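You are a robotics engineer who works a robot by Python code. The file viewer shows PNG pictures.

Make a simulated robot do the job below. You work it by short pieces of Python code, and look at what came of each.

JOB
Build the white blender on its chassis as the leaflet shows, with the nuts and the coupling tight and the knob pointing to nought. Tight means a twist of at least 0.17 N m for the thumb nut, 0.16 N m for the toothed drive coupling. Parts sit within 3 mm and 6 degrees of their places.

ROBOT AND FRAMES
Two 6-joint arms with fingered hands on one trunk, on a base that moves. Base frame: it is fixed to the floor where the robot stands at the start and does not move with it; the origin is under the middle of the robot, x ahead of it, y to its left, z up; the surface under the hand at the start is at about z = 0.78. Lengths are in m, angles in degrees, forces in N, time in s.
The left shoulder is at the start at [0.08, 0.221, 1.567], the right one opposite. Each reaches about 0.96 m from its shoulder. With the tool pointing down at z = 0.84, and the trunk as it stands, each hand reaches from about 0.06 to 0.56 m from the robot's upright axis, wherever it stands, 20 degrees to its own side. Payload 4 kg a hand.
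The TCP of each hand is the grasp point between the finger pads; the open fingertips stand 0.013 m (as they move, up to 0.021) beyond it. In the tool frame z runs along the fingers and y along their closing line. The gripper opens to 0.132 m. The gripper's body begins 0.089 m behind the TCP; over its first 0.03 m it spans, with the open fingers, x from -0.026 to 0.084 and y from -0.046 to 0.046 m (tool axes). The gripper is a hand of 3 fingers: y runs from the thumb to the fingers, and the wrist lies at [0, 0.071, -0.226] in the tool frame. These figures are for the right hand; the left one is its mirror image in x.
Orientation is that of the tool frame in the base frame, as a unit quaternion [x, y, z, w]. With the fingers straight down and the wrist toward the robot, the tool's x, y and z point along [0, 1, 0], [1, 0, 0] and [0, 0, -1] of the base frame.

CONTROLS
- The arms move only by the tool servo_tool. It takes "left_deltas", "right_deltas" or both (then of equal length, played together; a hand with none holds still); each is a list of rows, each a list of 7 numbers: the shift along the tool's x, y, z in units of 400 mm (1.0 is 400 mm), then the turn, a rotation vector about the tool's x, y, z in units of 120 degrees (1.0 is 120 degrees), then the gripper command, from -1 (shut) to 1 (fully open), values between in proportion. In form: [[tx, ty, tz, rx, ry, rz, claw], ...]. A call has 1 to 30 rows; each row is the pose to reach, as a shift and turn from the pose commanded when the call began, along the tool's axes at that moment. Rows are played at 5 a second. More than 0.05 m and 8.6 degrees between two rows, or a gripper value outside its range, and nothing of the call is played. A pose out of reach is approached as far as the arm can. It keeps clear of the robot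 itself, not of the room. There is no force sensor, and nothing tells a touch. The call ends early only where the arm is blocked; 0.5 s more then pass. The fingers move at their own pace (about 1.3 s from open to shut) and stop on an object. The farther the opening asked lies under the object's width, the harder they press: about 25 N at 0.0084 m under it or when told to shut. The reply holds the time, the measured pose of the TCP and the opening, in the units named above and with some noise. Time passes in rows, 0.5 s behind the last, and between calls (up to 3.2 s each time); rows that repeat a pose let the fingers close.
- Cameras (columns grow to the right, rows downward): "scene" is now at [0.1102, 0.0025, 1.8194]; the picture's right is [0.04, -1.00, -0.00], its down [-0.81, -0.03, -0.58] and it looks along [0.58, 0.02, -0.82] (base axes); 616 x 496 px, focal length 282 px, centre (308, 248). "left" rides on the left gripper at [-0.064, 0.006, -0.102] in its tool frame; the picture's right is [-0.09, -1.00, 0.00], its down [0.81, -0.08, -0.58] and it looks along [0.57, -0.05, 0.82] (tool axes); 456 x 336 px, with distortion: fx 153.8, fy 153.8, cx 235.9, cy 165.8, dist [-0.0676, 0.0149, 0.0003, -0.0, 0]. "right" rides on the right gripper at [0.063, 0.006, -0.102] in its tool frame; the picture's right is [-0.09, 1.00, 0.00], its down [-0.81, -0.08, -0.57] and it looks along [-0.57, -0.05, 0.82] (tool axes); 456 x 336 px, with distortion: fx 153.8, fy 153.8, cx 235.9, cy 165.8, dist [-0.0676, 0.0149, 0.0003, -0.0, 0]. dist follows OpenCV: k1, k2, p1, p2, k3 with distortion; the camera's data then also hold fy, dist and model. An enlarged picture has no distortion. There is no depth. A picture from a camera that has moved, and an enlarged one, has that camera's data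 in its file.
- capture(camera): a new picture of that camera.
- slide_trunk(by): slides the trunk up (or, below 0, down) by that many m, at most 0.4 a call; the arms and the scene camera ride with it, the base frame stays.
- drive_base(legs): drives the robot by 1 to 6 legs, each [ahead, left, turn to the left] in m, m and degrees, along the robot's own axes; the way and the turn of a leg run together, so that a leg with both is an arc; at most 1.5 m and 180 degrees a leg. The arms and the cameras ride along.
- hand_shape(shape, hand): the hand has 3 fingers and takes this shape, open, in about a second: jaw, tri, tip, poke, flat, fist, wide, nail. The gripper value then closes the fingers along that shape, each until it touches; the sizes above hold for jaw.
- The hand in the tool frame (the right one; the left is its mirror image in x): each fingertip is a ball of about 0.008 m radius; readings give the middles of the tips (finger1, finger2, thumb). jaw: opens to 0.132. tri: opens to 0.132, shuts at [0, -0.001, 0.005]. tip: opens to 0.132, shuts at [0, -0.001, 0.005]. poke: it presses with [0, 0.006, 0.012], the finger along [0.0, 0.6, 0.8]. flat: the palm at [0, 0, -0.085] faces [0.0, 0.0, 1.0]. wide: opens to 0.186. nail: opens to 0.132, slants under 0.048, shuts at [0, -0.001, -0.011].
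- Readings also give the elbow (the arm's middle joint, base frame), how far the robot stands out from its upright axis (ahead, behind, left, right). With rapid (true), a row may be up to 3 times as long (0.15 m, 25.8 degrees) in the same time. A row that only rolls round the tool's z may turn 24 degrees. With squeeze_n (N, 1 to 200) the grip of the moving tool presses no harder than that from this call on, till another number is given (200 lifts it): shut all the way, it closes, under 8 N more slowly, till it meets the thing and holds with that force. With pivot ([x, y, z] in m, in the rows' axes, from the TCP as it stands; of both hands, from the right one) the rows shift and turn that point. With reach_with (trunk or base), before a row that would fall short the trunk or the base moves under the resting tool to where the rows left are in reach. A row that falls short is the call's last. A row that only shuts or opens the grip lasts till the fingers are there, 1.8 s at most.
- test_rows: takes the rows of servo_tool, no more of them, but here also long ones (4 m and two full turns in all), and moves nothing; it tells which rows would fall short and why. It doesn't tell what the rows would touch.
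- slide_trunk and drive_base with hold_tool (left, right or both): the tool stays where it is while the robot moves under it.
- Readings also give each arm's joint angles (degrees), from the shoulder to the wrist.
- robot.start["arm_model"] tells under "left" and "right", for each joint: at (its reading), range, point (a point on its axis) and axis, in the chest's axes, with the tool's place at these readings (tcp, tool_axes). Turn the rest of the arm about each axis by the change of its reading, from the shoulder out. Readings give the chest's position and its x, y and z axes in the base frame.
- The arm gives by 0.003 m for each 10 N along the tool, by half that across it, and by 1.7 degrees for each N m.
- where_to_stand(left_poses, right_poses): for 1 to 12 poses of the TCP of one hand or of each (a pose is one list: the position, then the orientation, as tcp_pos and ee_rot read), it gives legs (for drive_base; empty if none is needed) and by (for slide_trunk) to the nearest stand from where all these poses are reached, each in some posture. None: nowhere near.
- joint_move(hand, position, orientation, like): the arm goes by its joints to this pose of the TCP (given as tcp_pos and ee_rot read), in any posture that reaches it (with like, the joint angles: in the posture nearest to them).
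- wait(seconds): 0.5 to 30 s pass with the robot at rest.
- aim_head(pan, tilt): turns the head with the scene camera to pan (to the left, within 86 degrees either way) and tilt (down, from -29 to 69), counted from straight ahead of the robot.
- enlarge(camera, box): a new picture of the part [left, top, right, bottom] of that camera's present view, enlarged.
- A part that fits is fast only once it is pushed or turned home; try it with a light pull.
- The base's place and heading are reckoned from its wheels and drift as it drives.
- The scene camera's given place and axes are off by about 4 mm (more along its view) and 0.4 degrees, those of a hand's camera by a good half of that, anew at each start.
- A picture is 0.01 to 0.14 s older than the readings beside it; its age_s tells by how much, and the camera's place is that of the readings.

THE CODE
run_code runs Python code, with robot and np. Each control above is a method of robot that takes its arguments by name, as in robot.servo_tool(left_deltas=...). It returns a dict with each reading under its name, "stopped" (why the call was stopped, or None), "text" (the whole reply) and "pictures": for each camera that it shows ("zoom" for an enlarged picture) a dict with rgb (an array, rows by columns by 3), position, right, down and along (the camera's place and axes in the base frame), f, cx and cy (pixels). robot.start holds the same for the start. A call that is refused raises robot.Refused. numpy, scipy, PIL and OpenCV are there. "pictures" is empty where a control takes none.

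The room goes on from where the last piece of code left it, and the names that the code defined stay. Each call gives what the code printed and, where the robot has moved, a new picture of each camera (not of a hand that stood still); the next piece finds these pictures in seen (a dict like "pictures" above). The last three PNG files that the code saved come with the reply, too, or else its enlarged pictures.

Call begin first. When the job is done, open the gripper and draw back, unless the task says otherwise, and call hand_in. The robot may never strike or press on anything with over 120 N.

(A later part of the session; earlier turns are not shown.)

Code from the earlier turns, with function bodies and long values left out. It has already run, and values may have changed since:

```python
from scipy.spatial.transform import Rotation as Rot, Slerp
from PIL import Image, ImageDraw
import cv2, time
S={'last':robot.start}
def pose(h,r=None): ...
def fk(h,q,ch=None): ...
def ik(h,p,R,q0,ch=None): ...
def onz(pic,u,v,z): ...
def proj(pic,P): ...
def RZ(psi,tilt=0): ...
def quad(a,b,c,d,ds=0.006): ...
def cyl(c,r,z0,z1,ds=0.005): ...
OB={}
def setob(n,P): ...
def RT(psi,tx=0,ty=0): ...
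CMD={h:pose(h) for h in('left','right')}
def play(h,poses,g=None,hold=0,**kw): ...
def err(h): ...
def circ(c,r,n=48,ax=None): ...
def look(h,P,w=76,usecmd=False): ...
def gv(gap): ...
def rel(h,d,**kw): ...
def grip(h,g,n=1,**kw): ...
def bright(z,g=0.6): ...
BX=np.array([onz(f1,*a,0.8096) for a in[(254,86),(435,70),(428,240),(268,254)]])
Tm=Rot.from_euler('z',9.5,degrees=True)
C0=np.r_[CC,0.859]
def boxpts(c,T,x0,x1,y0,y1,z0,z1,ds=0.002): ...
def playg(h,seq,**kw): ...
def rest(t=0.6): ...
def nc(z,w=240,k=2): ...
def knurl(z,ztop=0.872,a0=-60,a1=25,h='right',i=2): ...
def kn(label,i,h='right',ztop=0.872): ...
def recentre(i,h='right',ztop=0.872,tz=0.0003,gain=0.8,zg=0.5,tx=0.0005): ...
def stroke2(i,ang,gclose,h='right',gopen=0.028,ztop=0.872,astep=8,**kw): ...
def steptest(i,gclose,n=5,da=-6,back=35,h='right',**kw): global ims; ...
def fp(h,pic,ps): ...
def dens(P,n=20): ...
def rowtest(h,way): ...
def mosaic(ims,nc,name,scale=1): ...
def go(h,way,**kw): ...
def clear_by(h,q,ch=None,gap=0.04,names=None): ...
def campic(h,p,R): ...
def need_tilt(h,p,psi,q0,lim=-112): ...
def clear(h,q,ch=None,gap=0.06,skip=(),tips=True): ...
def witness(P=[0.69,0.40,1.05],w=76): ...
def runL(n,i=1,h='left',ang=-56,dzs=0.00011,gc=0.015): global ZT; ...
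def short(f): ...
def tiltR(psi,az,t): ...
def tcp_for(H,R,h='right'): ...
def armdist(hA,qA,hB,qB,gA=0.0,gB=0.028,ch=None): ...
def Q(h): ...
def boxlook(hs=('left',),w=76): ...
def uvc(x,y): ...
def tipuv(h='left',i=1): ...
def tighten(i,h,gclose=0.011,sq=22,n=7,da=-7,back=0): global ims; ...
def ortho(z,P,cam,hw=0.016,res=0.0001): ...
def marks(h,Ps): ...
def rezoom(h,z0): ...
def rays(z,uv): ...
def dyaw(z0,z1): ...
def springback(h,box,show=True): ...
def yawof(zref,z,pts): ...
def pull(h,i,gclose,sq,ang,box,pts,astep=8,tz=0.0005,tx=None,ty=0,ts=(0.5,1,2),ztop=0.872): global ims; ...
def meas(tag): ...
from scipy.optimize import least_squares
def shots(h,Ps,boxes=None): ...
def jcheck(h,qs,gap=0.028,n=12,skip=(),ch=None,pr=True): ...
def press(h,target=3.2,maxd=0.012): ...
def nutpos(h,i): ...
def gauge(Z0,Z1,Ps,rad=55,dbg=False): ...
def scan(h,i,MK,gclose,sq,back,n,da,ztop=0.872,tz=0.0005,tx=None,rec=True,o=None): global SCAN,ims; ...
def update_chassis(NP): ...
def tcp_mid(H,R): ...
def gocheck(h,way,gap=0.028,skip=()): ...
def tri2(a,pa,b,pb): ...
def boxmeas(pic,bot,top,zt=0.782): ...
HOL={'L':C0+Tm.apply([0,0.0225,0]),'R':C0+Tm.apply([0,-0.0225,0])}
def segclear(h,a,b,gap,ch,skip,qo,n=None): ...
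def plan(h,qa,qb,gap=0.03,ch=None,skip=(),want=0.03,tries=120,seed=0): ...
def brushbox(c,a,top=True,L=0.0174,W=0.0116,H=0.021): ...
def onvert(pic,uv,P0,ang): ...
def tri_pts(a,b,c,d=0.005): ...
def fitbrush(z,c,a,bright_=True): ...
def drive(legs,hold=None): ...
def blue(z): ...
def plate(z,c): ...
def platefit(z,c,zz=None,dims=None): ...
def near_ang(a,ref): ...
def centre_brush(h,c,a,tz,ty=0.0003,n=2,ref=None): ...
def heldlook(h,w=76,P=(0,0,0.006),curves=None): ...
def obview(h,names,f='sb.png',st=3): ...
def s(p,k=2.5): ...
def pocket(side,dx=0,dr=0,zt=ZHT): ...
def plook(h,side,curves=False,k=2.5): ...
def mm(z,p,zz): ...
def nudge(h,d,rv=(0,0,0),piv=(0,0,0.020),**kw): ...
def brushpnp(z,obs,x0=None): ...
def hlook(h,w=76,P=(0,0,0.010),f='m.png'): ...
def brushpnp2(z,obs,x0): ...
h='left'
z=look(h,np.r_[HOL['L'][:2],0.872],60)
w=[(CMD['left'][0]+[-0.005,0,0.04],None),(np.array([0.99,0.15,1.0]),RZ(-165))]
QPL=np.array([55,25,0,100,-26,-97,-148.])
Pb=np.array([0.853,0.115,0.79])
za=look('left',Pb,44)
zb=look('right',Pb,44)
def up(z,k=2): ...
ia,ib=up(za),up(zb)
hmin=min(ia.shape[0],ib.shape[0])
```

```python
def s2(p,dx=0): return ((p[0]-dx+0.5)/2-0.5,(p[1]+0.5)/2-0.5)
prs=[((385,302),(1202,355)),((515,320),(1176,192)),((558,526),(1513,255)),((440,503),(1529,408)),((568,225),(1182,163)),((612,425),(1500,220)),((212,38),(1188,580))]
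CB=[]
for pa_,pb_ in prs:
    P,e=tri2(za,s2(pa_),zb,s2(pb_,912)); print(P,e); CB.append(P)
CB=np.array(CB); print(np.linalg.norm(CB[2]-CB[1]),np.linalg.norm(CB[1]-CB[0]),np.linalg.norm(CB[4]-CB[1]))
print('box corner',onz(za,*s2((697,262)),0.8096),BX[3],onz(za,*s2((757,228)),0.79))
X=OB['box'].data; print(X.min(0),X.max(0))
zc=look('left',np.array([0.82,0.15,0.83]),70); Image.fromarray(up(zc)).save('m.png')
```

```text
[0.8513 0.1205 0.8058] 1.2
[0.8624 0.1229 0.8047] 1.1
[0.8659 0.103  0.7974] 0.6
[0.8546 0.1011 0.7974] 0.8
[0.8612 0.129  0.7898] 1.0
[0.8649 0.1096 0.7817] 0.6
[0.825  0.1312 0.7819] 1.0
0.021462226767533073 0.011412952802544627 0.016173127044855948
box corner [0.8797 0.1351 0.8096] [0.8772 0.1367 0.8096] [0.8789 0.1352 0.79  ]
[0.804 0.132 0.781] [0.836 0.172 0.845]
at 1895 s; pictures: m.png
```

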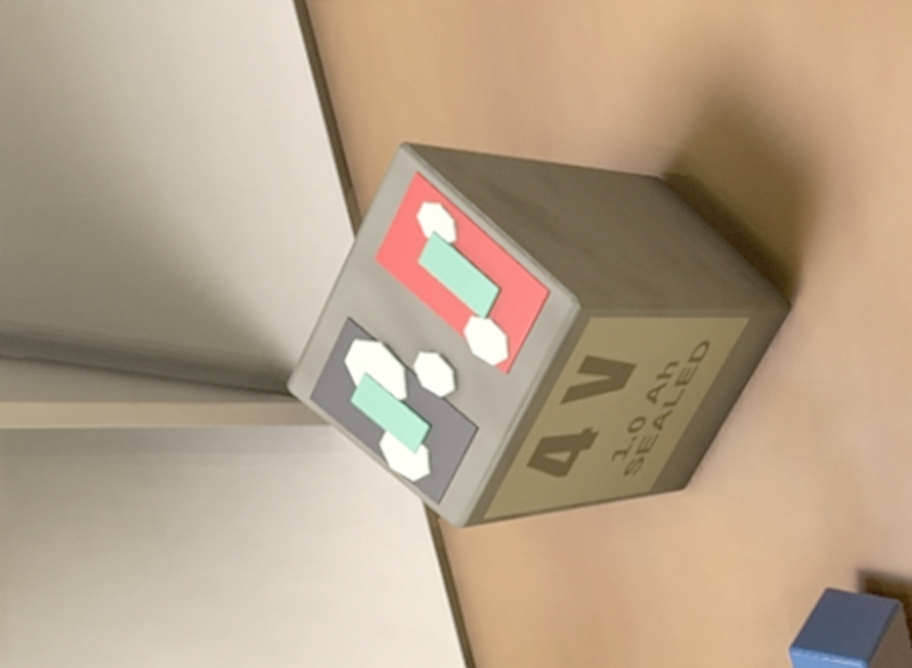

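```python
b1=np.array([0.825,0.1312,0.782]); b2=onz(zc,*s2((790,305)),0.782); b3=onz(zc,*s2((662,178)),0.782); b4=b1+b3-b2; print(b2,b3,b4)
for zz in (0.835,0.84,0.845): print(zz,onz(zc,*s2((580,305)),zz),onz(zc,*s2((463,526)),zz))
setob('box',np.vstack([quad(*[p+[0,0,dz] for p in (b1,b2,b3,b4)]) for dz in np.arange(0,0.062,0.004)]))
BXn=BX+[0.0025,-0.0015,0]
setob('swbox',np.vstack([quad(*[p+[0,0,-dz] for p in BXn]) for dz in np.arange(0,0.028,0.003)]+[cyl([0.9065,0.1085],0.003,0.81,0.82,0.002)]))
ball=np.array([0.8542,0.138,0.797]); ud=np.array([np.cos(np.radians(-80)),np.sin(np.radians(-80)),0])
for gap in (0.132,0.10):
  for psi in (-70,-80,-90,-100,-110):
    o=[]
    for t in (0,0.04,0.09):
        R=RZ(psi); p=ball+ud*t-R.apply([0,-gap/2-0.009,0.004]); q,e=ik('right',p,R,Q('right')); o.append((q.round(),round(e,1),clear_by('right',q,None,gap,['box','swbox','leafB','struts','tray','lantern','nuts'])))
    print(gap,psi,*o,sep='\n    ')
```

```text
[0.8393 0.1619 0.782 ] [0.8209 0.171  0.782 ] [0.8066 0.1403 0.782 ]
0.835 [0.8359 0.1603 0.835 ] [0.8214 0.1291 0.835 ]
0.84 [0.8383 0.1612 0.84  ] [0.8241 0.1306 0.84  ]
0.845 [0.8408 0.1622 0.845 ] [0.8269 0.1321 0.845 ]
0.132
    -70
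    (array([-15.,   0.,   0.,  64.,  42., -74.,  70.]), np.float64(0.0), {'box': (10, 'hand6'), 'swbox': (13, 'hand3'), 'leafB': (29, 'fore'), 'struts': (77, 'hand0'), 'tray': (43, 'hand5'), 'lantern': (128, 'fore'), 'nuts': (24, 'hand16')})
    (array([ -9.,   0.,   0.,  64.,  40., -78.,  65.]), np.float64(0.0), {'box': (34, 'hand6'), 'swbox': (11, 'hand3'), 'leafB': (51, 'fore'), 'struts': (87, 'hand0'), 'tray': (4, 'hand5'), 'lantern': (113, 'fore'), 'nuts': (29, 'hand16')})
    (array([  0.,   1.,   0.,  64.,  38., -83.,  59.]), np.float64(0.0), {'box': (78, 'hand6'), 'swbox': (21, 'hand3'), 'leafB': (75, 'fore'), 'struts': (117, 'hand3'), 'tray': (-4, 'hand4'), 'lantern': (97, 'fore'), 'nuts': (62, 'hand16')})
0.132
    -80
    (array([-15.,  -4.,   0.,  69.,  44., -68.,  77.]), np.float64(0.0), {'box': (10, 'hand6'), 'swbox': (12, 'hand3'), 'leafB': (24, 'fore'), 'struts': (76, 'hand0'), 'tray': (43, 'hand4'), 'lantern': (120, 'fore'), 'nuts': (32, 'hand16')})
    (array([ -8.,  -4.,   0.,  69.,  42., -72.,  72.]), np.float64(0.0), {'box': (34, 'hand6'), 'swbox': (11, 'hand3'), 'leafB': (48, 'fore'), 'struts': (87, 'hand0'), 'tray': (4, 'hand4'), 'lantern': (103, 'fore'), 'nuts': (44, 'hand16')})
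    (array([  1.,  -3.,   0.,  68.,  40., -78.,  65.]), np.float64(0.0), {'box': (78, 'hand6'), 'swbox': (21, 'hand3'), 'leafB': (79, 'fore'), 'struts': (117, 'hand3'), 'tray': (-4, 'hand5'), 'lantern': (81, 'hand19'), 'nuts': (78, 'hand16')})
0.132
    -90
    (array([-16.,  -8.,   0.,  72.,  45., -61.,  85.]), np.float64(0.0), {'box': (10, 'hand6'), 'swbox': (12, 'hand3'), 'leafB': (17, 'fore'), 'struts': (76, 'hand0'), 'tray': (44, 'hand4'), 'lantern': (114, 'fore'), 'nuts': (46, 'hand16')})
    (array([ -8.,  -8.,   0.,  73.,  44., -66.,  79.]), np.float64(0.0), {'box': (35, 'hand6'), 'swbox': (10, 'hand3'), 'leafB': (44, 'fore'), 'struts': (87, 'hand0'), 'tray': (4, 'hand4'), 'lantern': (88, 'hand19'), 'nuts': (60, 'hand16')})
    (array([  2.,  -7.,   0.,  72.,  42., -72.,  72.]), np.float64(0.0), {'box': (78, 'hand6'), 'swbox': (21, 'hand3'), 'leafB': (78, 'fore'), 'struts': (117, 'hand0'), 'tray': (-4, 'hand4'), 'lantern': (63, 'hand19'), 'nuts': (93, 'hand16')})
0.132
    -100
    (array([-18., -11.,   0.,  76.,  45., -53.,  94.]), np.float64(0.0), {'box': (11, 'hand6'), 'swbox': (12, 'hand3'), 'leafB': (8, 'fore'), 'struts': (71, 'hand15'), 'tray': (49, 'hand4'), 'lantern': (106, 'hand19'), 'nuts': (61, 'hand16')})
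    (array([-10., -11.,   0.,  76.,  45., -59.,  87.]), np.float64(0.0), {'box': (35, 'hand6'), 'swbox': (10, 'hand3'), 'leafB': (38, 'fore'), 'struts': (86, 'hand0'), 'tray': (10, 'hand4'), 'lantern': (77, 'hand19'), 'nuts': (76, 'hand16')})
    (array([  1., -11.,   0.,  75.,  44., -66.,  79.]), np.float64(0.0), {'box': (78, 'hand6'), 'swbox': (21, 'hand3'), 'leafB': (75, 'fore'), 'struts': (117, 'hand0'), 'tray': (-1, 'hand4'), 'lantern': (50, 'hand19'), 'nuts': (97, 'hand6')})
0.132
    -110
    (array([-22., -14.,   0.,  78.,  44., -44., 105.]), np.float64(0.0), {'box': (11, 'hand6'), 'swbox': (12, 'hand3'), 'leafB': (-7, 'hand19'), 'struts': (59, 'hand15'), 'tray': (64, 'hand4'), 'lantern': (104, 'hand19'), 'nuts': (78, 'hand16')})
    (array([-12., -15.,   0.,  79.,  45., -50.,  96.]), np.float64(0.0), {'box': (35, 'hand6'), 'swbox': (10, 'hand3'), 'leafB': (22, 'hand19'), 'struts': (86, 'hand0'), 'tray': (32, 'hand4'), 'lantern': (73, 'hand19'), 'nuts': (92, 'hand16')})
    (array([  0., -14.,   0.,  78.,  45., -58.,  87.]), np.float64(0.0), {'box': (79, 'hand6'), 'swbox': (21, 'hand3'), 'leafB': (67, 'hand19'), 'struts': (117, 'hand0'), 'tray': (21, 'hand4'), 'lantern': (42, 'hand19'), 'nuts': (97, 'hand6')})
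0.1
    -70
    (array([-18.,   0.,   0.,  64.,  43., -72.,  72.]), np.float64(0.0), {'box': (5, 'hand6'), 'swbox': (14, 'hand0'), 'leafB': (20, 'fore'), 'struts': (77, 'hand0'), 'tray': (67, 'hand8'), 'lantern': (132, 'fore'), 'nuts': (30, 'hand16')})
    (array([-11.,  -0.,   0.,  65.,  41., -76.,  67.]), np.float64(0.0), {'box': (28, 'hand6'), 'swbox': (11, 'hand3'), 'leafB': (42, 'fore'), 'struts': (86, 'hand3'), 'tray': (31, 'hand5'), 'lantern': (118, 'fore'), 'nuts': (26, 'hand16')})
    (array([ -3.,   0.,   0.,  65.,  38., -81.,  61.]), np.float64(0.0), {'box': (71, 'hand6'), 'swbox': (19, 'hand3'), 'leafB': (70, 'fore'), 'struts': (112, 'hand6'), 'tray': (-4, 'hand4'), 'lantern': (100, 'fore'), 'nuts': (51, 'hand16')})
0.1
    -80
    (array([-18.,  -3.,   0.,  68.,  44., -66.,  79.]), np.float64(0.0), {'box': (6, 'hand6'), 'swbox': (14, 'hand3'), 'leafB': (14, 'fore'), 'struts': (76, 'hand0'), 'tray': (68, 'hand7'), 'lantern': (127, 'fore'), 'nuts': (34, 'hand16')})
    (array([-11.,  -4.,   0.,  69.,  43., -71.,  74.]), np.float64(0.0), {'box': (29, 'hand6'), 'swbox': (11, 'hand3'), 'leafB': (38, 'fore'), 'struts': (87, 'hand3'), 'tray': (31, 'hand4'), 'lantern': (109, 'fore'), 'nuts': (37, 'hand16')})
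    (array([ -2.,  -3.,   0.,  68.,  41., -76.,  67.]), np.float64(0.0), {'box': (71, 'hand6'), 'swbox': (18, 'hand3'), 'leafB': (70, 'fore'), 'struts': (113, 'hand6'), 'tray': (-4, 'hand5'), 'lantern': (87, 'hand19'), 'nuts': (65, 'hand16')})
0.1
    -90
    (array([-19.,  -7.,   0.,  72.,  45., -59.,  87.]), np.float64(0.0), {'box': (7, 'hand6'), 'swbox': (13, 'hand3'), 'leafB': (7, 'fore'), 'struts': (76, 'hand0'), 'tray': (68, 'hand7'), 'lantern': (122, 'fore'), 'nuts': (43, 'hand16')})
    (array([-11.,  -7.,   0.,  72.,  45., -64.,  81.]), np.float64(0.0), {'box': (30, 'hand6'), 'swbox': (10, 'hand3'), 'leafB': (34, 'fore'), 'struts': (87, 'hand0'), 'tray': (32, 'hand4'), 'lantern': (99, 'hand19'), 'nuts': (50, 'hand16')})
    (array([ -1.,  -7.,   0.,  72.,  43., -70.,  74.]), np.float64(0.0), {'box': (72, 'hand6'), 'swbox': (18, 'hand3'), 'leafB': (68, 'fore'), 'struts': (114, 'hand6'), 'tray': (-4, 'hand4'), 'lantern': (72, 'hand19'), 'nuts': (80, 'hand16')})
0.1
    -100
    (array([-22., -10.,   0.,  75.,  45., -51.,  97.]), np.float64(0.0), {'box': (9, 'hand6'), 'swbox': (12, 'hand3'), 'leafB': (-2, 'fore'), 'struts': (68, 'hand15'), 'tray': (72, 'hand7'), 'lantern': (120, 'hand19'), 'nuts': (55, 'hand16')})
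    (array([-13., -11.,   0.,  75.,  45., -57.,  90.]), np.float64(0.0), {'box': (32, 'hand6'), 'swbox': (9, 'hand3'), 'leafB': (27, 'fore'), 'struts': (86, 'hand0'), 'tray': (35, 'hand7'), 'lantern': (91, 'hand19'), 'nuts': (64, 'hand16')})
    (array([ -2., -10.,   0.,  75.,  45., -64.,  82.]), np.float64(0.0), {'box': (73, 'hand6'), 'swbox': (18, 'hand3'), 'leafB': (64, 'fore'), 'struts': (116, 'hand6'), 'tray': (-3, 'hand4'), 'lantern': (60, 'hand19'), 'nuts': (94, 'hand16')})
0.1
    -110
    (array([-25., -12.,   0.,  77.,  43., -43., 108.]), np.float64(0.0), {'box': (10, 'hand6'), 'swbox': (12, 'hand3'), 'leafB': (-14, 'fore'), 'struts': (58, 'hand15'), 'tray': (81, 'hand7'), 'lantern': (118, 'hand19'), 'nuts': (69, 'hand16')})
    (array([-15., -13.,   0.,  78.,  45., -48.,  99.]), np.float64(0.0), {'box': (33, 'hand6'), 'swbox': (9, 'hand3'), 'leafB': (15, 'hand19'), 'struts': (82, 'hand15'), 'tray': (45, 'hand7'), 'lantern': (87, 'hand19'), 'nuts': (79, 'hand16')})
    (array([ -4., -13.,   0.,  78.,  45., -56.,  90.]), np.float64(0.0), {'box': (74, 'hand6'), 'swbox': (17, 'hand3'), 'leafB': (57, 'hand19'), 'struts': (117, 'hand3'), 'tray': (7, 'hand4'), 'lantern': (54, 'hand19'), 'nuts': (93, 'hand6')})
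at 1895 s; pictures: none, as the robot has not moved
```

```python
h='right'; Rp=RZ(-82); Pp=ball-Rp.apply([0,-0.075,0.004])
w=[(np.array([0.88,0.0,0.95]),RT(-70,-4)),(Pp+[0.004,-0.02,0.085],Rp),(Pp+[0,0,0.065],Rp),(Pp+[0,0,0.025],Rp)]
grip(h,1,2,squeeze_n=7); gocheck(h,w,0.132); go(h,w,step=0.015,minc=0.005)
p,R=pose(h); print(p+R.apply(np.array(S['last']['right_fingertips'])))
Pb=np.array([0.856,0.128,0.80]); za=look('left',Pb,60); zb=look('right',Pb,90)
def with_(z,cs,k=2):
    im=up(z,k)
    for c_ in cs: cv2.polylines(im,[((proj(z,np.array(c_))+0.5)*k-0.5).round().astype('int32')],False,(0,255,0),1)
    return im
cs=[CB[[0,1,2,3,0]],circ(ball,0.008)]
ia,ib=with_(za,cs),with_(zb,cs); Image.fromarray(np.hstack([ia[:660],ib[:660]])).save('m.png')
```

```text
gap 0.132 [[0.012, 0.0737, 0.0061], [-0.0122, 0.0751, 0.0058], [-0.0005, -0.0747, 0.0054]] 
room (0.014, 'box', 'hand3') other arm (np.float64(0.047), 'hand16', 'hand4') [-16.  -7.   0.  76.  43. -70.  82.]
check ((0.01, 'box', 'hand3'), 0.0, 3, array([-16.,  -7.,   0.,  78.,  43., -70.,  83.]))
err [-0.1  0.3  2.3] [ 0.11  0.01 -0.09] gap 0.132
[[ 0.8865 -0.0073  0.8221]
 [ 0.8628 -0.0121  0.8223]
 [ 0.8537  0.1379  0.823 ]]
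at 1901 s; pictures: scene, right, m.png
```

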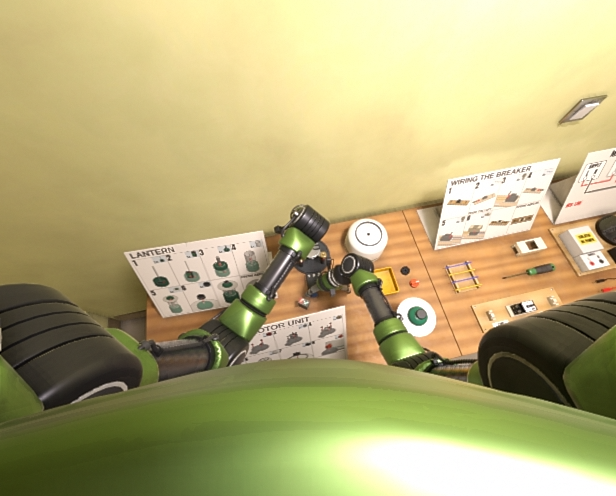

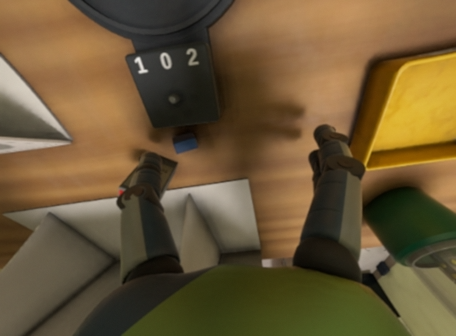

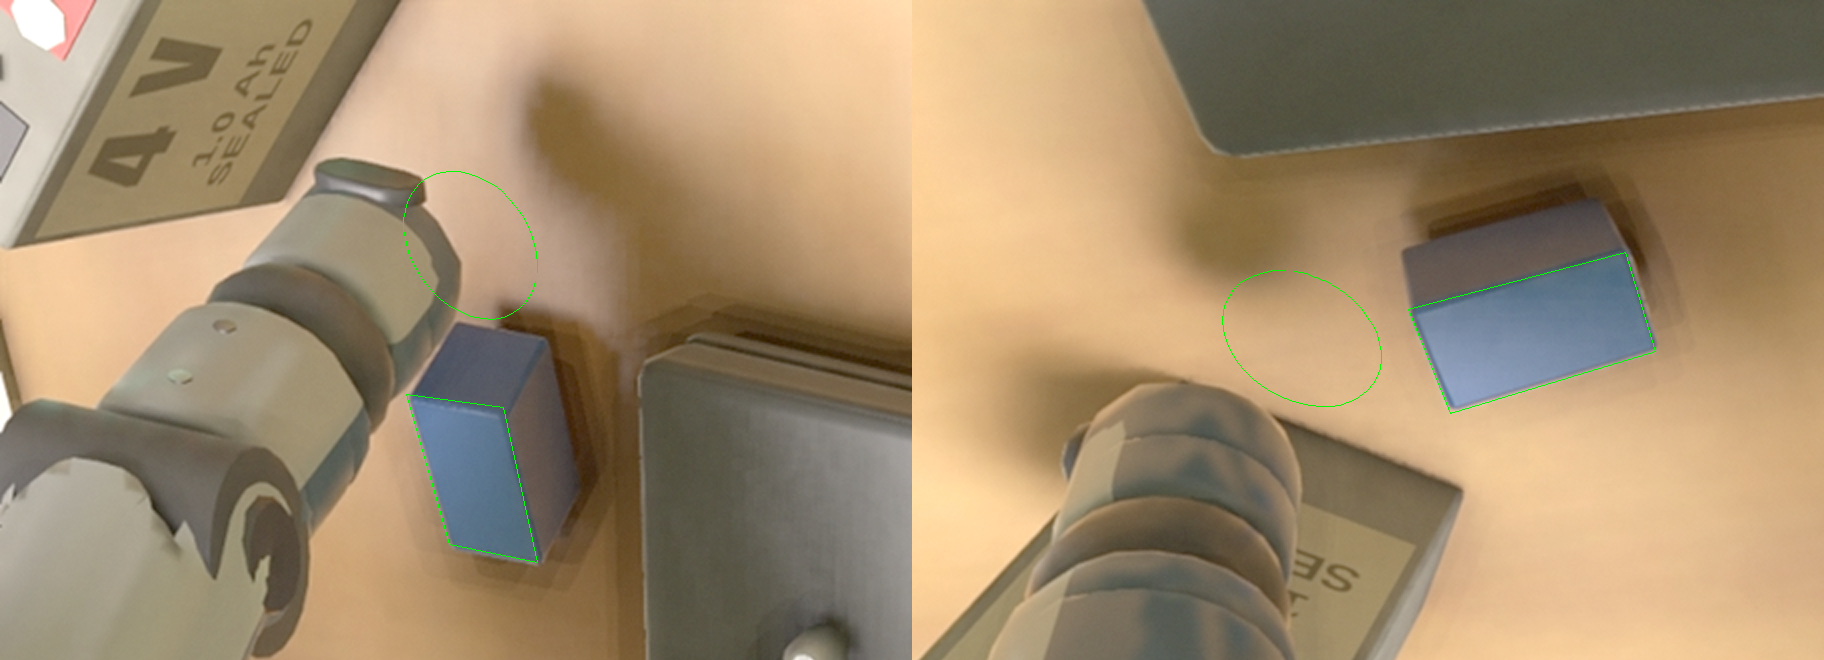

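```python
go(h,[(Pp+[0,0,0.0],Rp)],step=0.005,minc=0.005); p,R=pose(h); print(p+R.apply(np.array(S['last']['right_fingertips'])))
out=[]
for k in range(2):
    go(h,[(CMD[h][0]+ud*0.016,Rp)],step=0.002,minc=0.004); Pb=Pb+ud*0.016
    out.append(up(look('right',Pb,110),1)[:330]); out.append(up(look('left',Pb,70),1)[:330])
mosaic(out,4,'m.png')
```

```text
check ((0.007, 'box', 'hand6'), 0.0, 2, array([-16.,  -5.,   0.,  70.,  44., -66.,  79.]))
err [ 0.9  1.1 -0.4] [-0.   -0.   -0.09] gap 0.132
[[ 0.8875 -0.0065  0.7945]
 [ 0.8638 -0.0113  0.7948]
 [ 0.8547  0.1387  0.7952]]
check ((0.008, 'box', 'hand6'), 0.0, 0, array([-13.,  -5.,   0.,  71.,  44., -68.,  77.]))
err [-0.4  0.1 -1.1] [ 0.11  0.01 -0.09] gap 0.132
check ((0.012, 'chassis', 'hand3'), 0.0, 1, array([-10.,  -5.,   0.,  71.,  43., -70.,  75.]))
err [ 0.2  0.8 -0.6] [ 0.    0.   -0.09] gap 0.132
at 1908 s; pictures: scene, right, m.png
```

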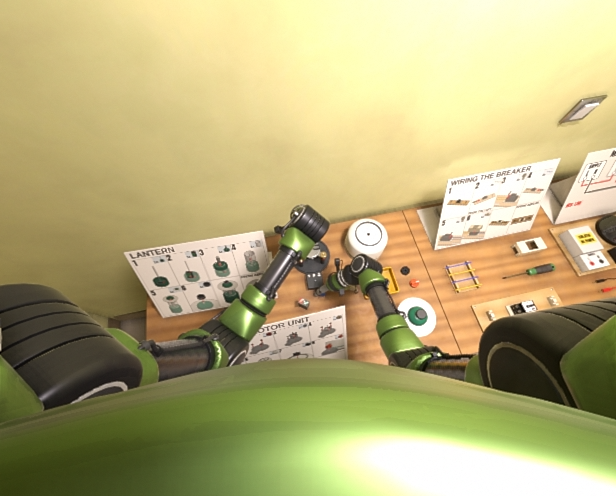

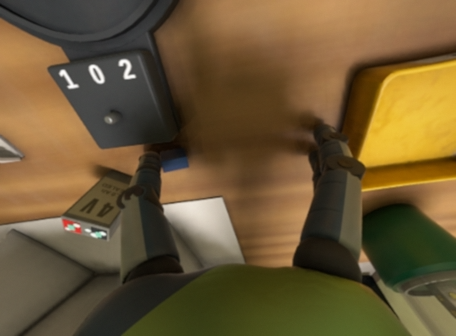

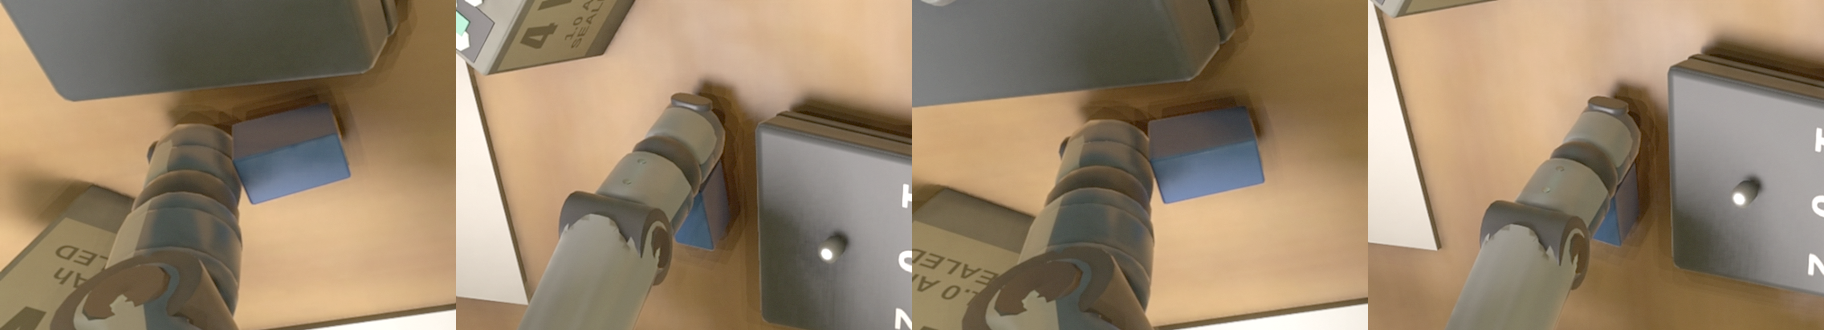

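```python
rel(h,-ud*0.004,step=0.002); rel(h,[0,0,0.035],step=0.007)
grip(h,gv(0.04),3)
go(h,[(np.array([0.864,0.075,0.845]),Rp)],step=0.01,minc=0.005)
Pb=np.array([0.862,0.085,0.795]); zb=look('right',Pb,60); Image.fromarray(up(zb)).save('m.png')
def lying(z,c):
    "silhouette fit of the lying brush: x,y,yaw,pitch"
    Bl=blue(z); return Bl
```

```text
err [ 0.1  0.9 -0.6] [ 0.11  0.01 -0.07] gap 0.132
err [ 0.7 -1.7 -0.5] [-0.02 -0.   -0.06] gap 0.132
gap 0.0408 [[0.012, 0.0281, 0.0046], [-0.0117, 0.0274, 0.0045], [0.0003, -0.0287, 0.004]] 
check ((0.024, 'chassis', 'hand0'), 0.0, 2, array([-18.,  -8.,   0.,  82.,  42., -71.,  87.]))
err [1.2 0.2 1.1] [ 0.11  0.01 -0.09] gap 0.0414
at 1917 s; pictures: scene, right, m.png
```

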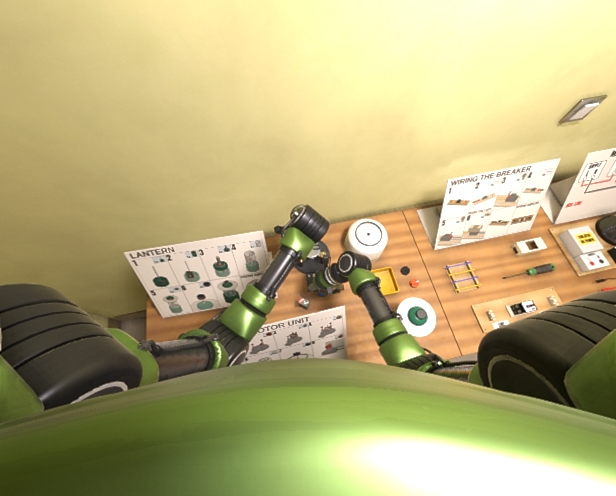

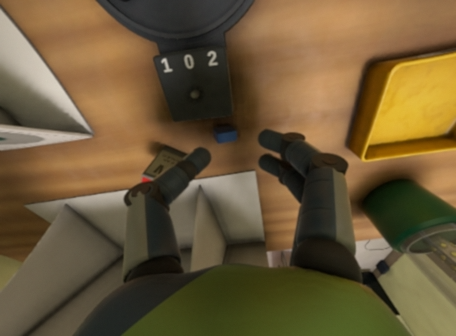

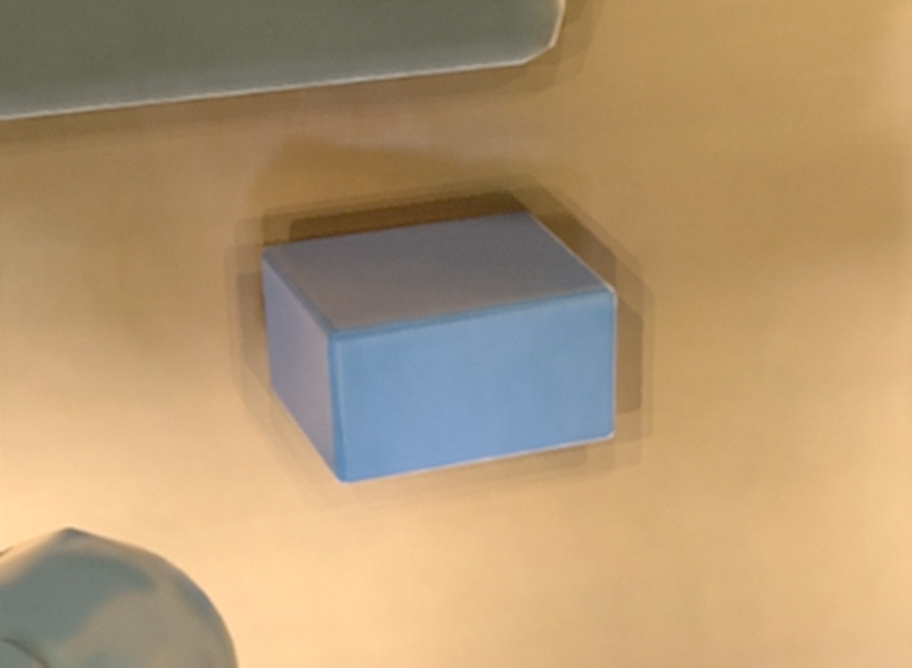

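```python
def lyingpose(z,px):
    P=np.array([onz(z,*s2(p),zz) for p,zz in zip(px,(0.8055,0.7975,0.7975,0.8055))]); d=(P[1]+P[2]-P[0]-P[3])/2; ang=np.degrees(np.arctan2(d[1],d[0])); print(P.mean(0),ang,np.linalg.norm(d),np.linalg.norm(P[3]-P[0])); return P.mean(0),ang
cU,aU=lyingpose(zb,[(333,330),(615,288),(614,438),(341,484)])
ud=np.array([np.cos(np.radians(aU)),np.sin(np.radians(aU)),0]); Rp=RZ(aU)
# body centre lies 3.2 mm toward the bottom end from the middle of the upper face; cage middle 1.5 mm more
Pc=np.r_[cU[:2],0.7975]-ud*0.0047
w=[(Pc+[0,0,0.03],Rp),(Pc,Rp)]; grip(h,gv(0.032),2); gocheck(h,w,0.032); go(h,w,step=0.006,minc=0.003)
out=[up(look(h,Pc,90),1)[:330]]
grip(h,gv(0.0215),4); out.append(up(look(h,Pc,90),1)[:330])
print(OB['tray'].data.min(0),OB['tray'].data.max(0)); mosaic(out,2,'m.png')
```

```text
[0.8611 0.0831 0.8015] -88.34522413604877 0.02113249429871979 0.01176135554252639
gap 0.0325 [[0.0121, 0.024, 0.0057], [-0.012, 0.0241, 0.0041], [0.0002, -0.0251, 0.0041]] 
room (0.005, 'leafB', 'fore') other arm (np.float64(0.052), 'hand17', 'hand7') [-21.  -5.   0.  69.  45. -59.  86.]
check ((0.003, 'leafB', 'fore'), 0.0, 2, array([-21.,  -6.,   0.,  70.,  45., -59.,  87.]))
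err [-0.3 -0.5 -1. ] [-0.    0.11  0.41] gap 0.0318
gap 0.0197 [[0.0125, 0.0174, 0.0046], [-0.0124, 0.0179, 0.0045], [0.0001, -0.0178, 0.0041]] 
[ 0.86  -0.205  0.807] [ 0.985 -0.05   0.807]
at 1923 s; pictures: scene, right, m.png
```

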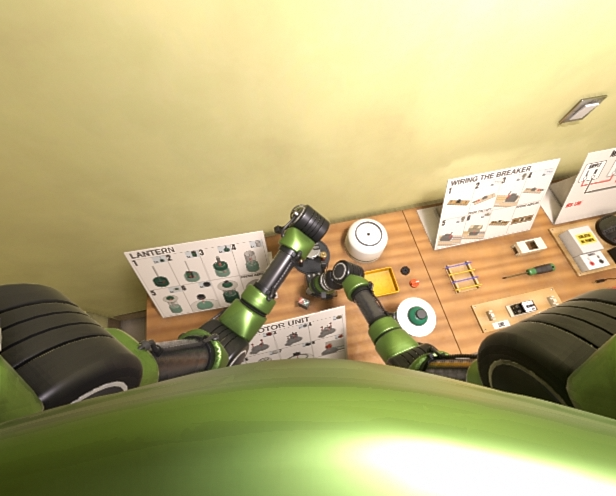

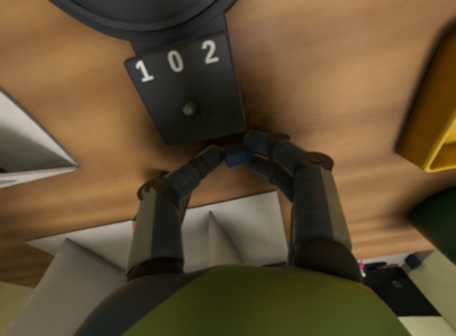

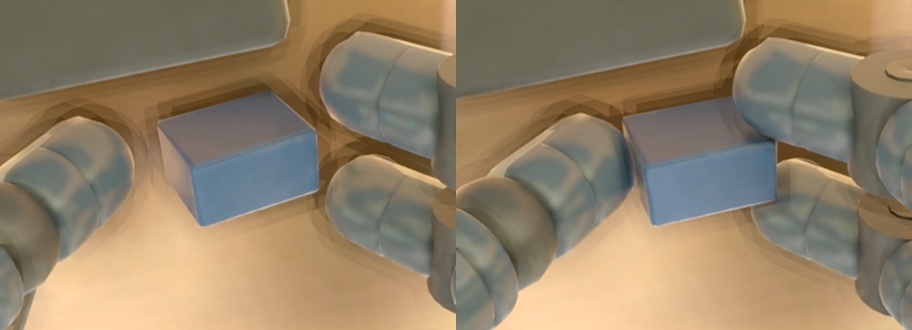

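```python
P1=CMD[h][0]+ud*0.088+[0.003,0,0]
go(h,[(P1,Rp)],step=0.004,minc=0.002); out=[up(look(h,P1,90),1)[:330]]
g1=0.058
p0,R0=CMD[h]
playg(h,[(p0+[0,0,0.001],R0,gv(0.0215+(g1-0.0215)*k/4)) for k in range(1,5)]+[(p0+[0,0,0.001],R0,gv(g1))]*2); rest(0.5)
print(S['last']['right_fingertips']); p,R=pose(h); print(p+R.apply(np.array(S['last']['right_fingertips'])))
zb=look(h,P1,60); Image.fromarray(up(zb)).save('m.png'); mosaic(out,1,'sb.png')
```

```text
check ((0.005, 'leafB', 'fore'), 0.0, 1, array([ -3.,  -8.,   0.,  72.,  43., -70.,  74.]))
err [-0.8  0.3  2.2] [-0.    0.23  0.29] gap 0.0192
[[0.0114, 0.0369, 0.0049], [-0.0118, 0.0371, 0.0058], [-0.0001, -0.0382, 0.004]]
[[ 0.8783 -0.0367  0.795 ]
 [ 0.8551 -0.0377  0.7941]
 [ 0.8641  0.038   0.7959]]
at 1932 s; pictures: scene, right, m.png, sb.png
```

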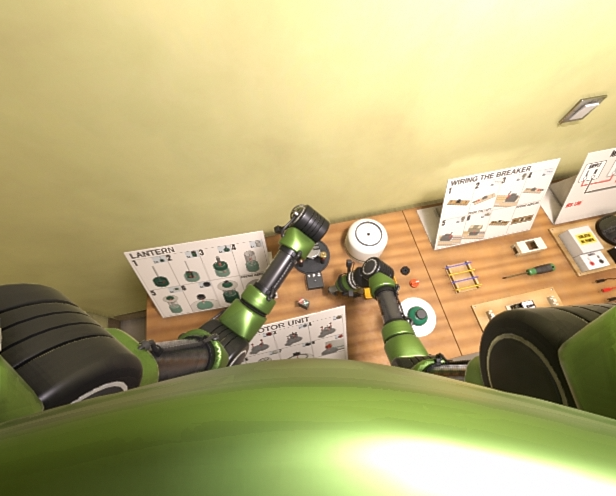

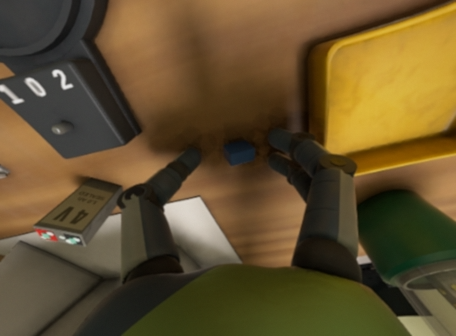

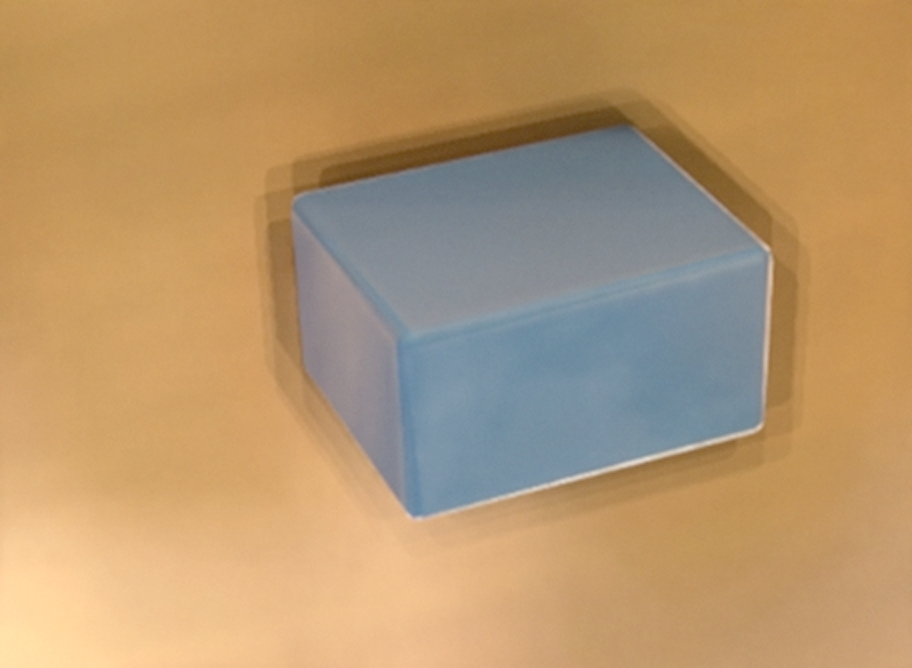

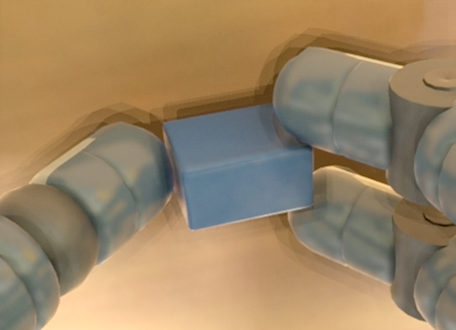

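```python
cU,aU=lyingpose(zb,[(402,336),(771,250),(766,430),(413,520)])
ud=np.array([np.cos(np.radians(aU)),np.sin(np.radians(aU)),0]); Rp=RZ(aU)
Ct=np.array([0,0.037,0.0052]); Cs=np.r_[cU[:2],0.7928]+ud*0.0129; piv_=np.r_[Cs[:2],0.782]-ud*0.0283; rad=np.hypot(0.0283,0.0108); e0=np.degrees(np.arctan2(0.0108,0.0283))
def Carc(e): 
    zz=rad*np.sin(np.radians(e)); return piv_+ud*rad*np.cos(np.radians(e))+[0,0,zz]-ud*(0.0015+0.2*(zz-0.0108))
T=lambda C:(C-Rp.apply(Ct),Rp)
go(h,[T(Cs+ud*0.006)],step=0.004,minc=0.002); out=[up(look(h,cU,110),1)[:330]]
go(h,[T(Carc(e0))],step=0.002,minc=0.002); out.append(up(look(h,cU,110),1)[:330])
play(h,[T(Carc(e)) for e in np.linspace(e0,50,8)[1:]]); out.append(up(look(h,cU,110),1)[:330])
play(h,[T(Carc(e)) for e in np.linspace(50,88,11)[1:]]); rest(0.5); out.append(up(look(h,cU,110),1)[:330])
mosaic(out,4,'m.png')
```

```text
[ 0.8656 -0.0072  0.8015] -91.99547999672633 0.02126925170678819 0.011498159292286805
check ((0.012, 'tray', 'hand4'), 0.0, 1, array([ -6.,  -8.,   0.,  72.,  44., -66.,  78.]))
err [ 0.  -1.6 -0.9] [0.   0.   0.16] gap 0.0568
check ((0.013, 'chassis', 'hand3'), 0.0, 1, array([ -7.,  -8.,   0.,  73.,  44., -65.,  80.]))
err [ 1.6 -1.6 -1. ] [ 0.   -0.    0.16] gap 0.0573
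at 1939 s; pictures: scene, right, m.png
```

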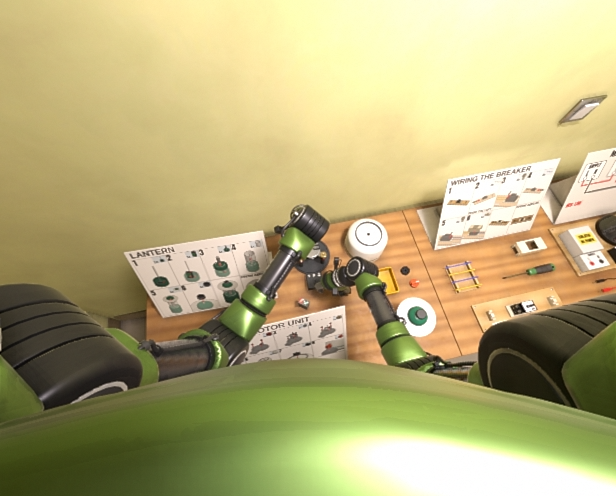

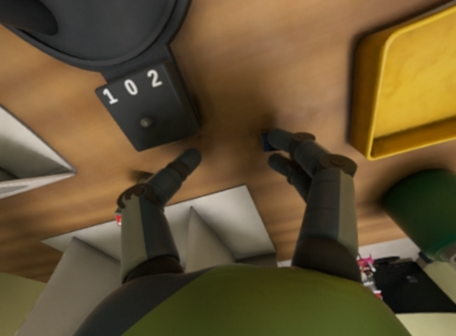

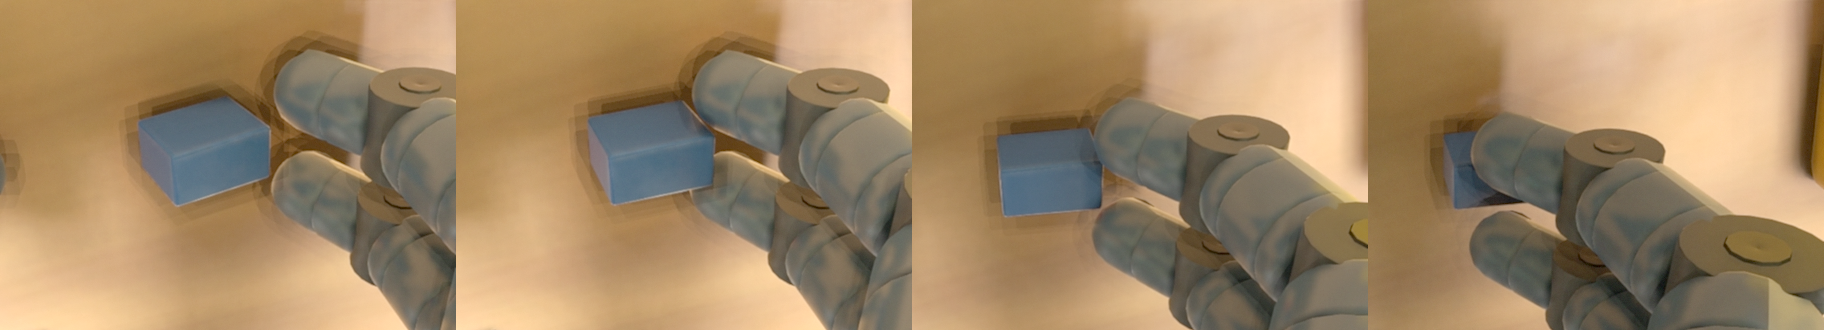

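```python
go(h,[(CMD[h][0]+[0,0,0.004],None),(np.array([0.866,0.008,0.822]),Rp),(np.array([0.866,0.006,0.801]),Rp)],step=0.006,minc=0.002)
zb=look(h,np.array([0.866,0.008,0.795]),60); Image.fromarray(up(zb)).save('m.png')
```

```text
check ((0.011, 'chassis', 'hand0'), 0.0, 1, array([ -5.,  -9.,   0.,  74.,  44., -67.,  78.]))
err [-0.7 -0.7 -0.1] [0.   0.   0.16] gap 0.0573
at 1943 s; pictures: scene, right, m.png
```

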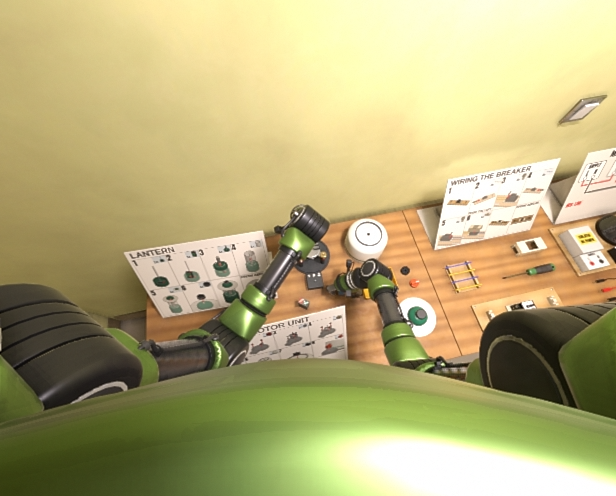

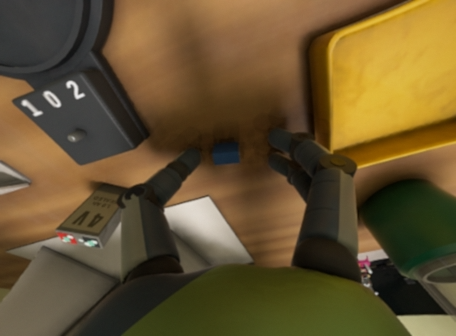

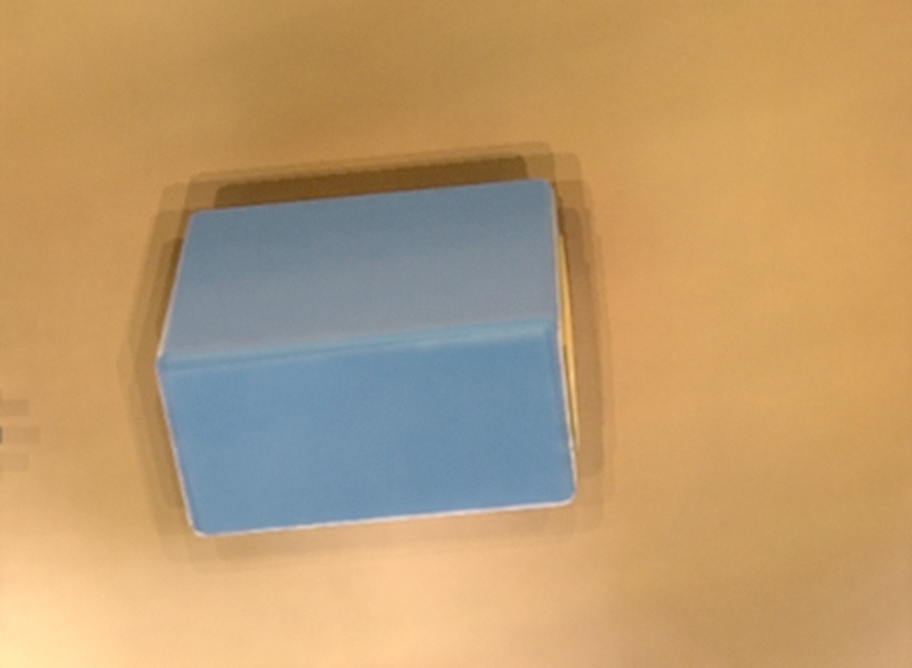

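```python
px=[(158,360),(555,320),(577,502),(195,537)]
for zz in (0.802,0.804,0.806):
    P=np.array([onz(zb,*s2(p),zz) for p in px]); L_=np.array([onz(zb,*s2(p),zz-0.0176) for p in ((191,210),(549,180))]); print(zz,np.linalg.norm(P[1]-P[0]).round(4),np.linalg.norm(P[3]-P[0]).round(4),np.linalg.norm(P[2]-P[1]).round(4),((L_-P[:2])[:,:2]*1000).round(1).tolist())
P=np.array([onz(zb,*s2(p),0.8045) for p in px]); d=P[1]+P[2]-P[0]-P[3]; aU=np.degrees(np.arctan2(d[1],d[0])); cU=P.mean(0); print(cU,aU)
ud=np.array([np.cos(np.radians(aU)),np.sin(np.radians(aU)),0]); Rp=RZ(aU); T=lambda C:(C-Rp.apply(Ct),Rp)
Cs=np.r_[cU[:2],0.782]+ud*0.0155
def Cp(s_,z_): return Cs-ud*s_/1000+[0,0,z_/1000]
def upright(z):
    Bl=blue(z); m=(Bl>0.12).astype('uint8'); cs,hi=cv2.findContours(m,cv2.RETR_CCOMP,cv2.CHAIN_APPROX_NONE)
    A=[cv2.contourArea(k) for k,hh in zip(cs,hi[0]) if hh[3]>=0]; return max(A) if A else 0
go(h,[T(Cp(-6,15))],step=0.004,minc=0.002); go(h,[T(Cp(0.5,15))],step=0.002,minc=0.002); out=[]
z=look(h,cU,110); out.append(up(z,1)[:330])
path=[(0.5,15),(7,18),(14,21),(21,23.5),(27,25.5)]
for a_,b_2 in zip(path,path[1:]):
    play(h,[T(Cp(*(np.array(a_)+(np.array(b_2)-a_)*t))) for t in (0.33,0.67,1)]); z=look(h,cU-ud*b_2[0]/1000,110); out.append(up(z,1)[:330]); A=upright(z); print(b_2,A)
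    if A>700: break
mosaic(out,3,'m.png')
```

```text
0.802 0.0213 0.0116 0.0117 [[0.0, 0.2], [-0.5, 0.1]]
0.804 0.0209 0.0113 0.0115 [[-0.1, 0.3], [-0.6, 0.1]]
0.806 0.0205 0.0111 0.0112 [[-0.3, 0.3], [-0.8, 0.1]]
[0.8662 0.0121 0.8045] -91.1193573753406
check ((0.01, 'chassis', 'hand3'), 0.0, 1, array([ -9.,  -8.,   0.,  74.,  44., -65.,  81.]))
err [-2.  -0.4 -0.4] [ 0.    0.11 -0.37] gap 0.0573
check ((0.008, 'chassis', 'hand3'), 0.0, 0, array([-10.,  -8.,   0.,  73.,  44., -64.,  82.]))
err [1.1 0.1 1.3] [-0.    0.   -0.37] gap 0.0573
(7, 18) 4.0
(14, 21) 7.0
(21, 23.5) 324.5
(27, 25.5) 8.0
at 1950 s; pictures: scene, right, m.png
```

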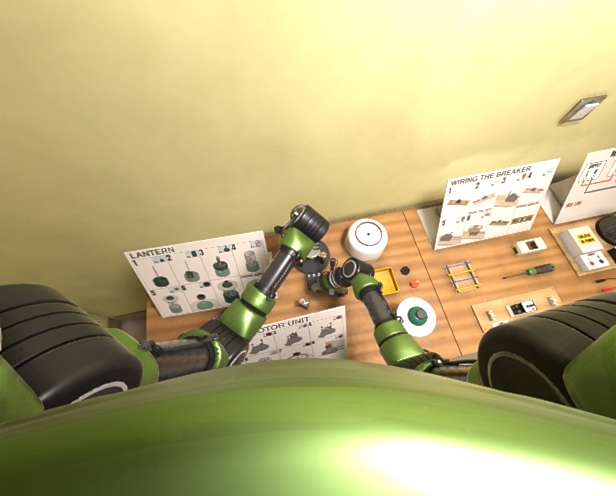

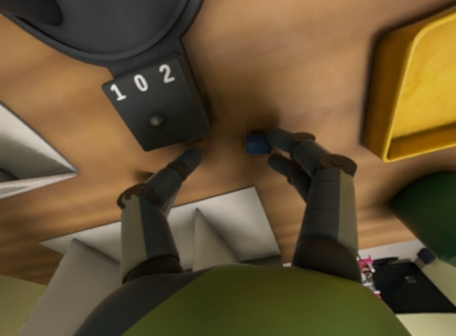

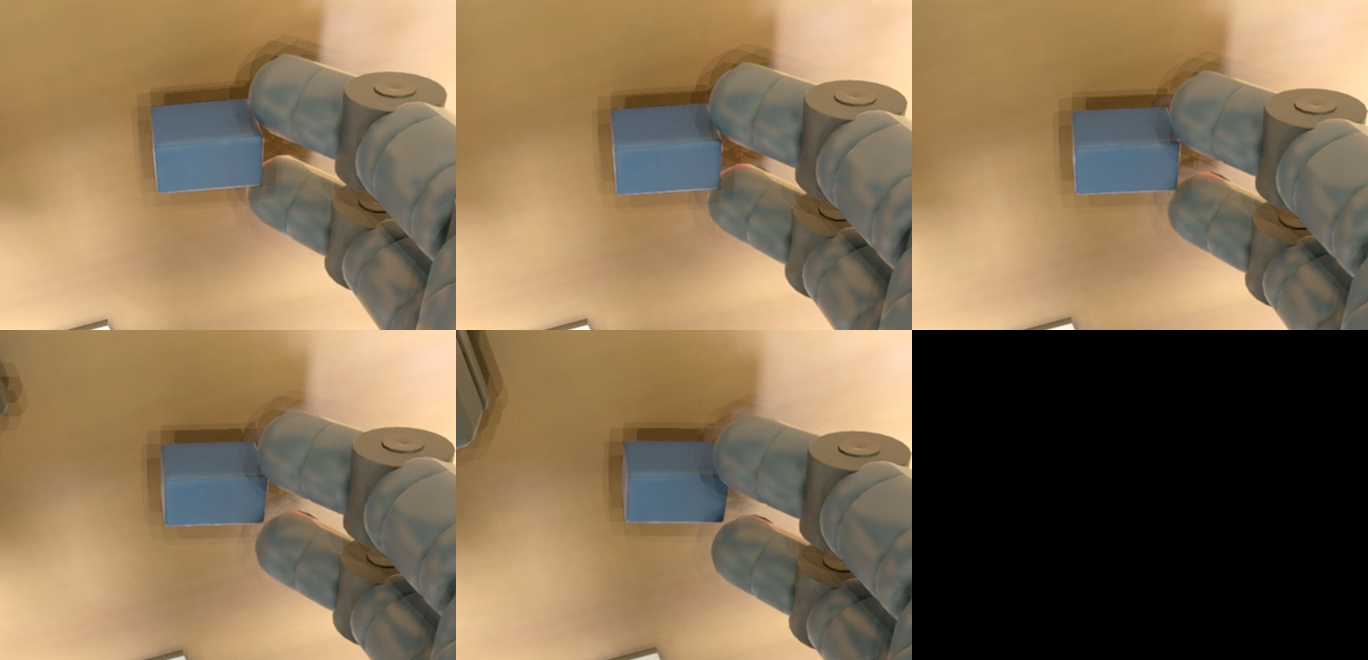

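```python
go(h,[(CMD[h][0]+ud*0.006,None),(np.array([0.866,0.036,0.812]),Rp),(np.array([0.866,0.036,0.801]),Rp)],step=0.005,minc=0.002)
zb=look(h,np.array([0.866,0.036,0.795]),60); Image.fromarray(up(zb)).save('m.png')
def hull_fit(z,x0,free=(0,1,2,3)):
    "silhouette fit of the brush body lying on its tip: x=[cx,cy,cz (mm), heading of the bottom end, pitch (bottom end up +), roll]"
    Bl=blue(z); m=(Bl>0.08).astype('uint8'); n,lab=cv2.connectedComponents(m); uv=proj(z,np.array([np.array(x0[:3])/1000]))[0]
    k=lab[int(uv[1]),int(uv[0])]; assert k>0
    cs,_=cv2.findContours((lab==k).astype('uint8'),cv2.RETR_EXTERNAL,cv2.CHAIN_APPROX_NONE); K=max(cs,key=len)[:,0].astype(float)[::3]
    V=np.array([[i,j,k_] for i in (-10.5,10.5) for j in (-5.8,5.8) for k_ in (-8.75,8.75)])
    def W(x): return (Rot.from_euler('ZYX',[x[3],-x[4],x[5]],degrees=True).apply(V)+x[:3])/1000
    def res(x):
        U=proj(z,W(x)); hl=ConvexHull(U); return np.r_[(K@hl.equations[:,:2].T+hl.equations[:,2]).max(1),x[5]/0.3,(x[2]-x0[2])/0.3]
    r=least_squares(res,np.array(x0,float),loss='soft_l1',f_scale=0.7,diff_step=None,x_scale=1); print(r.x.round(1),'rms',np.std(r.fun).round(2)); return r.x
from scipy.spatial import ConvexHull
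xb=hull_fit(zb,[866,38,794.5,89,0,0])
```

```text
check ((0.008, 'chassis', 'hand0'), 0.0, 1, array([-11.,  -8.,   0.,  73.,  44., -64.,  82.]))
err [ 1.8 -0.1  1.7] [ 0.    0.11 -0.37] gap 0.0573
[853.3  40.7 779.3  92.8 -16.7  31.5] rms 8.51
at 1953 s; pictures: scene, right, m.png
```

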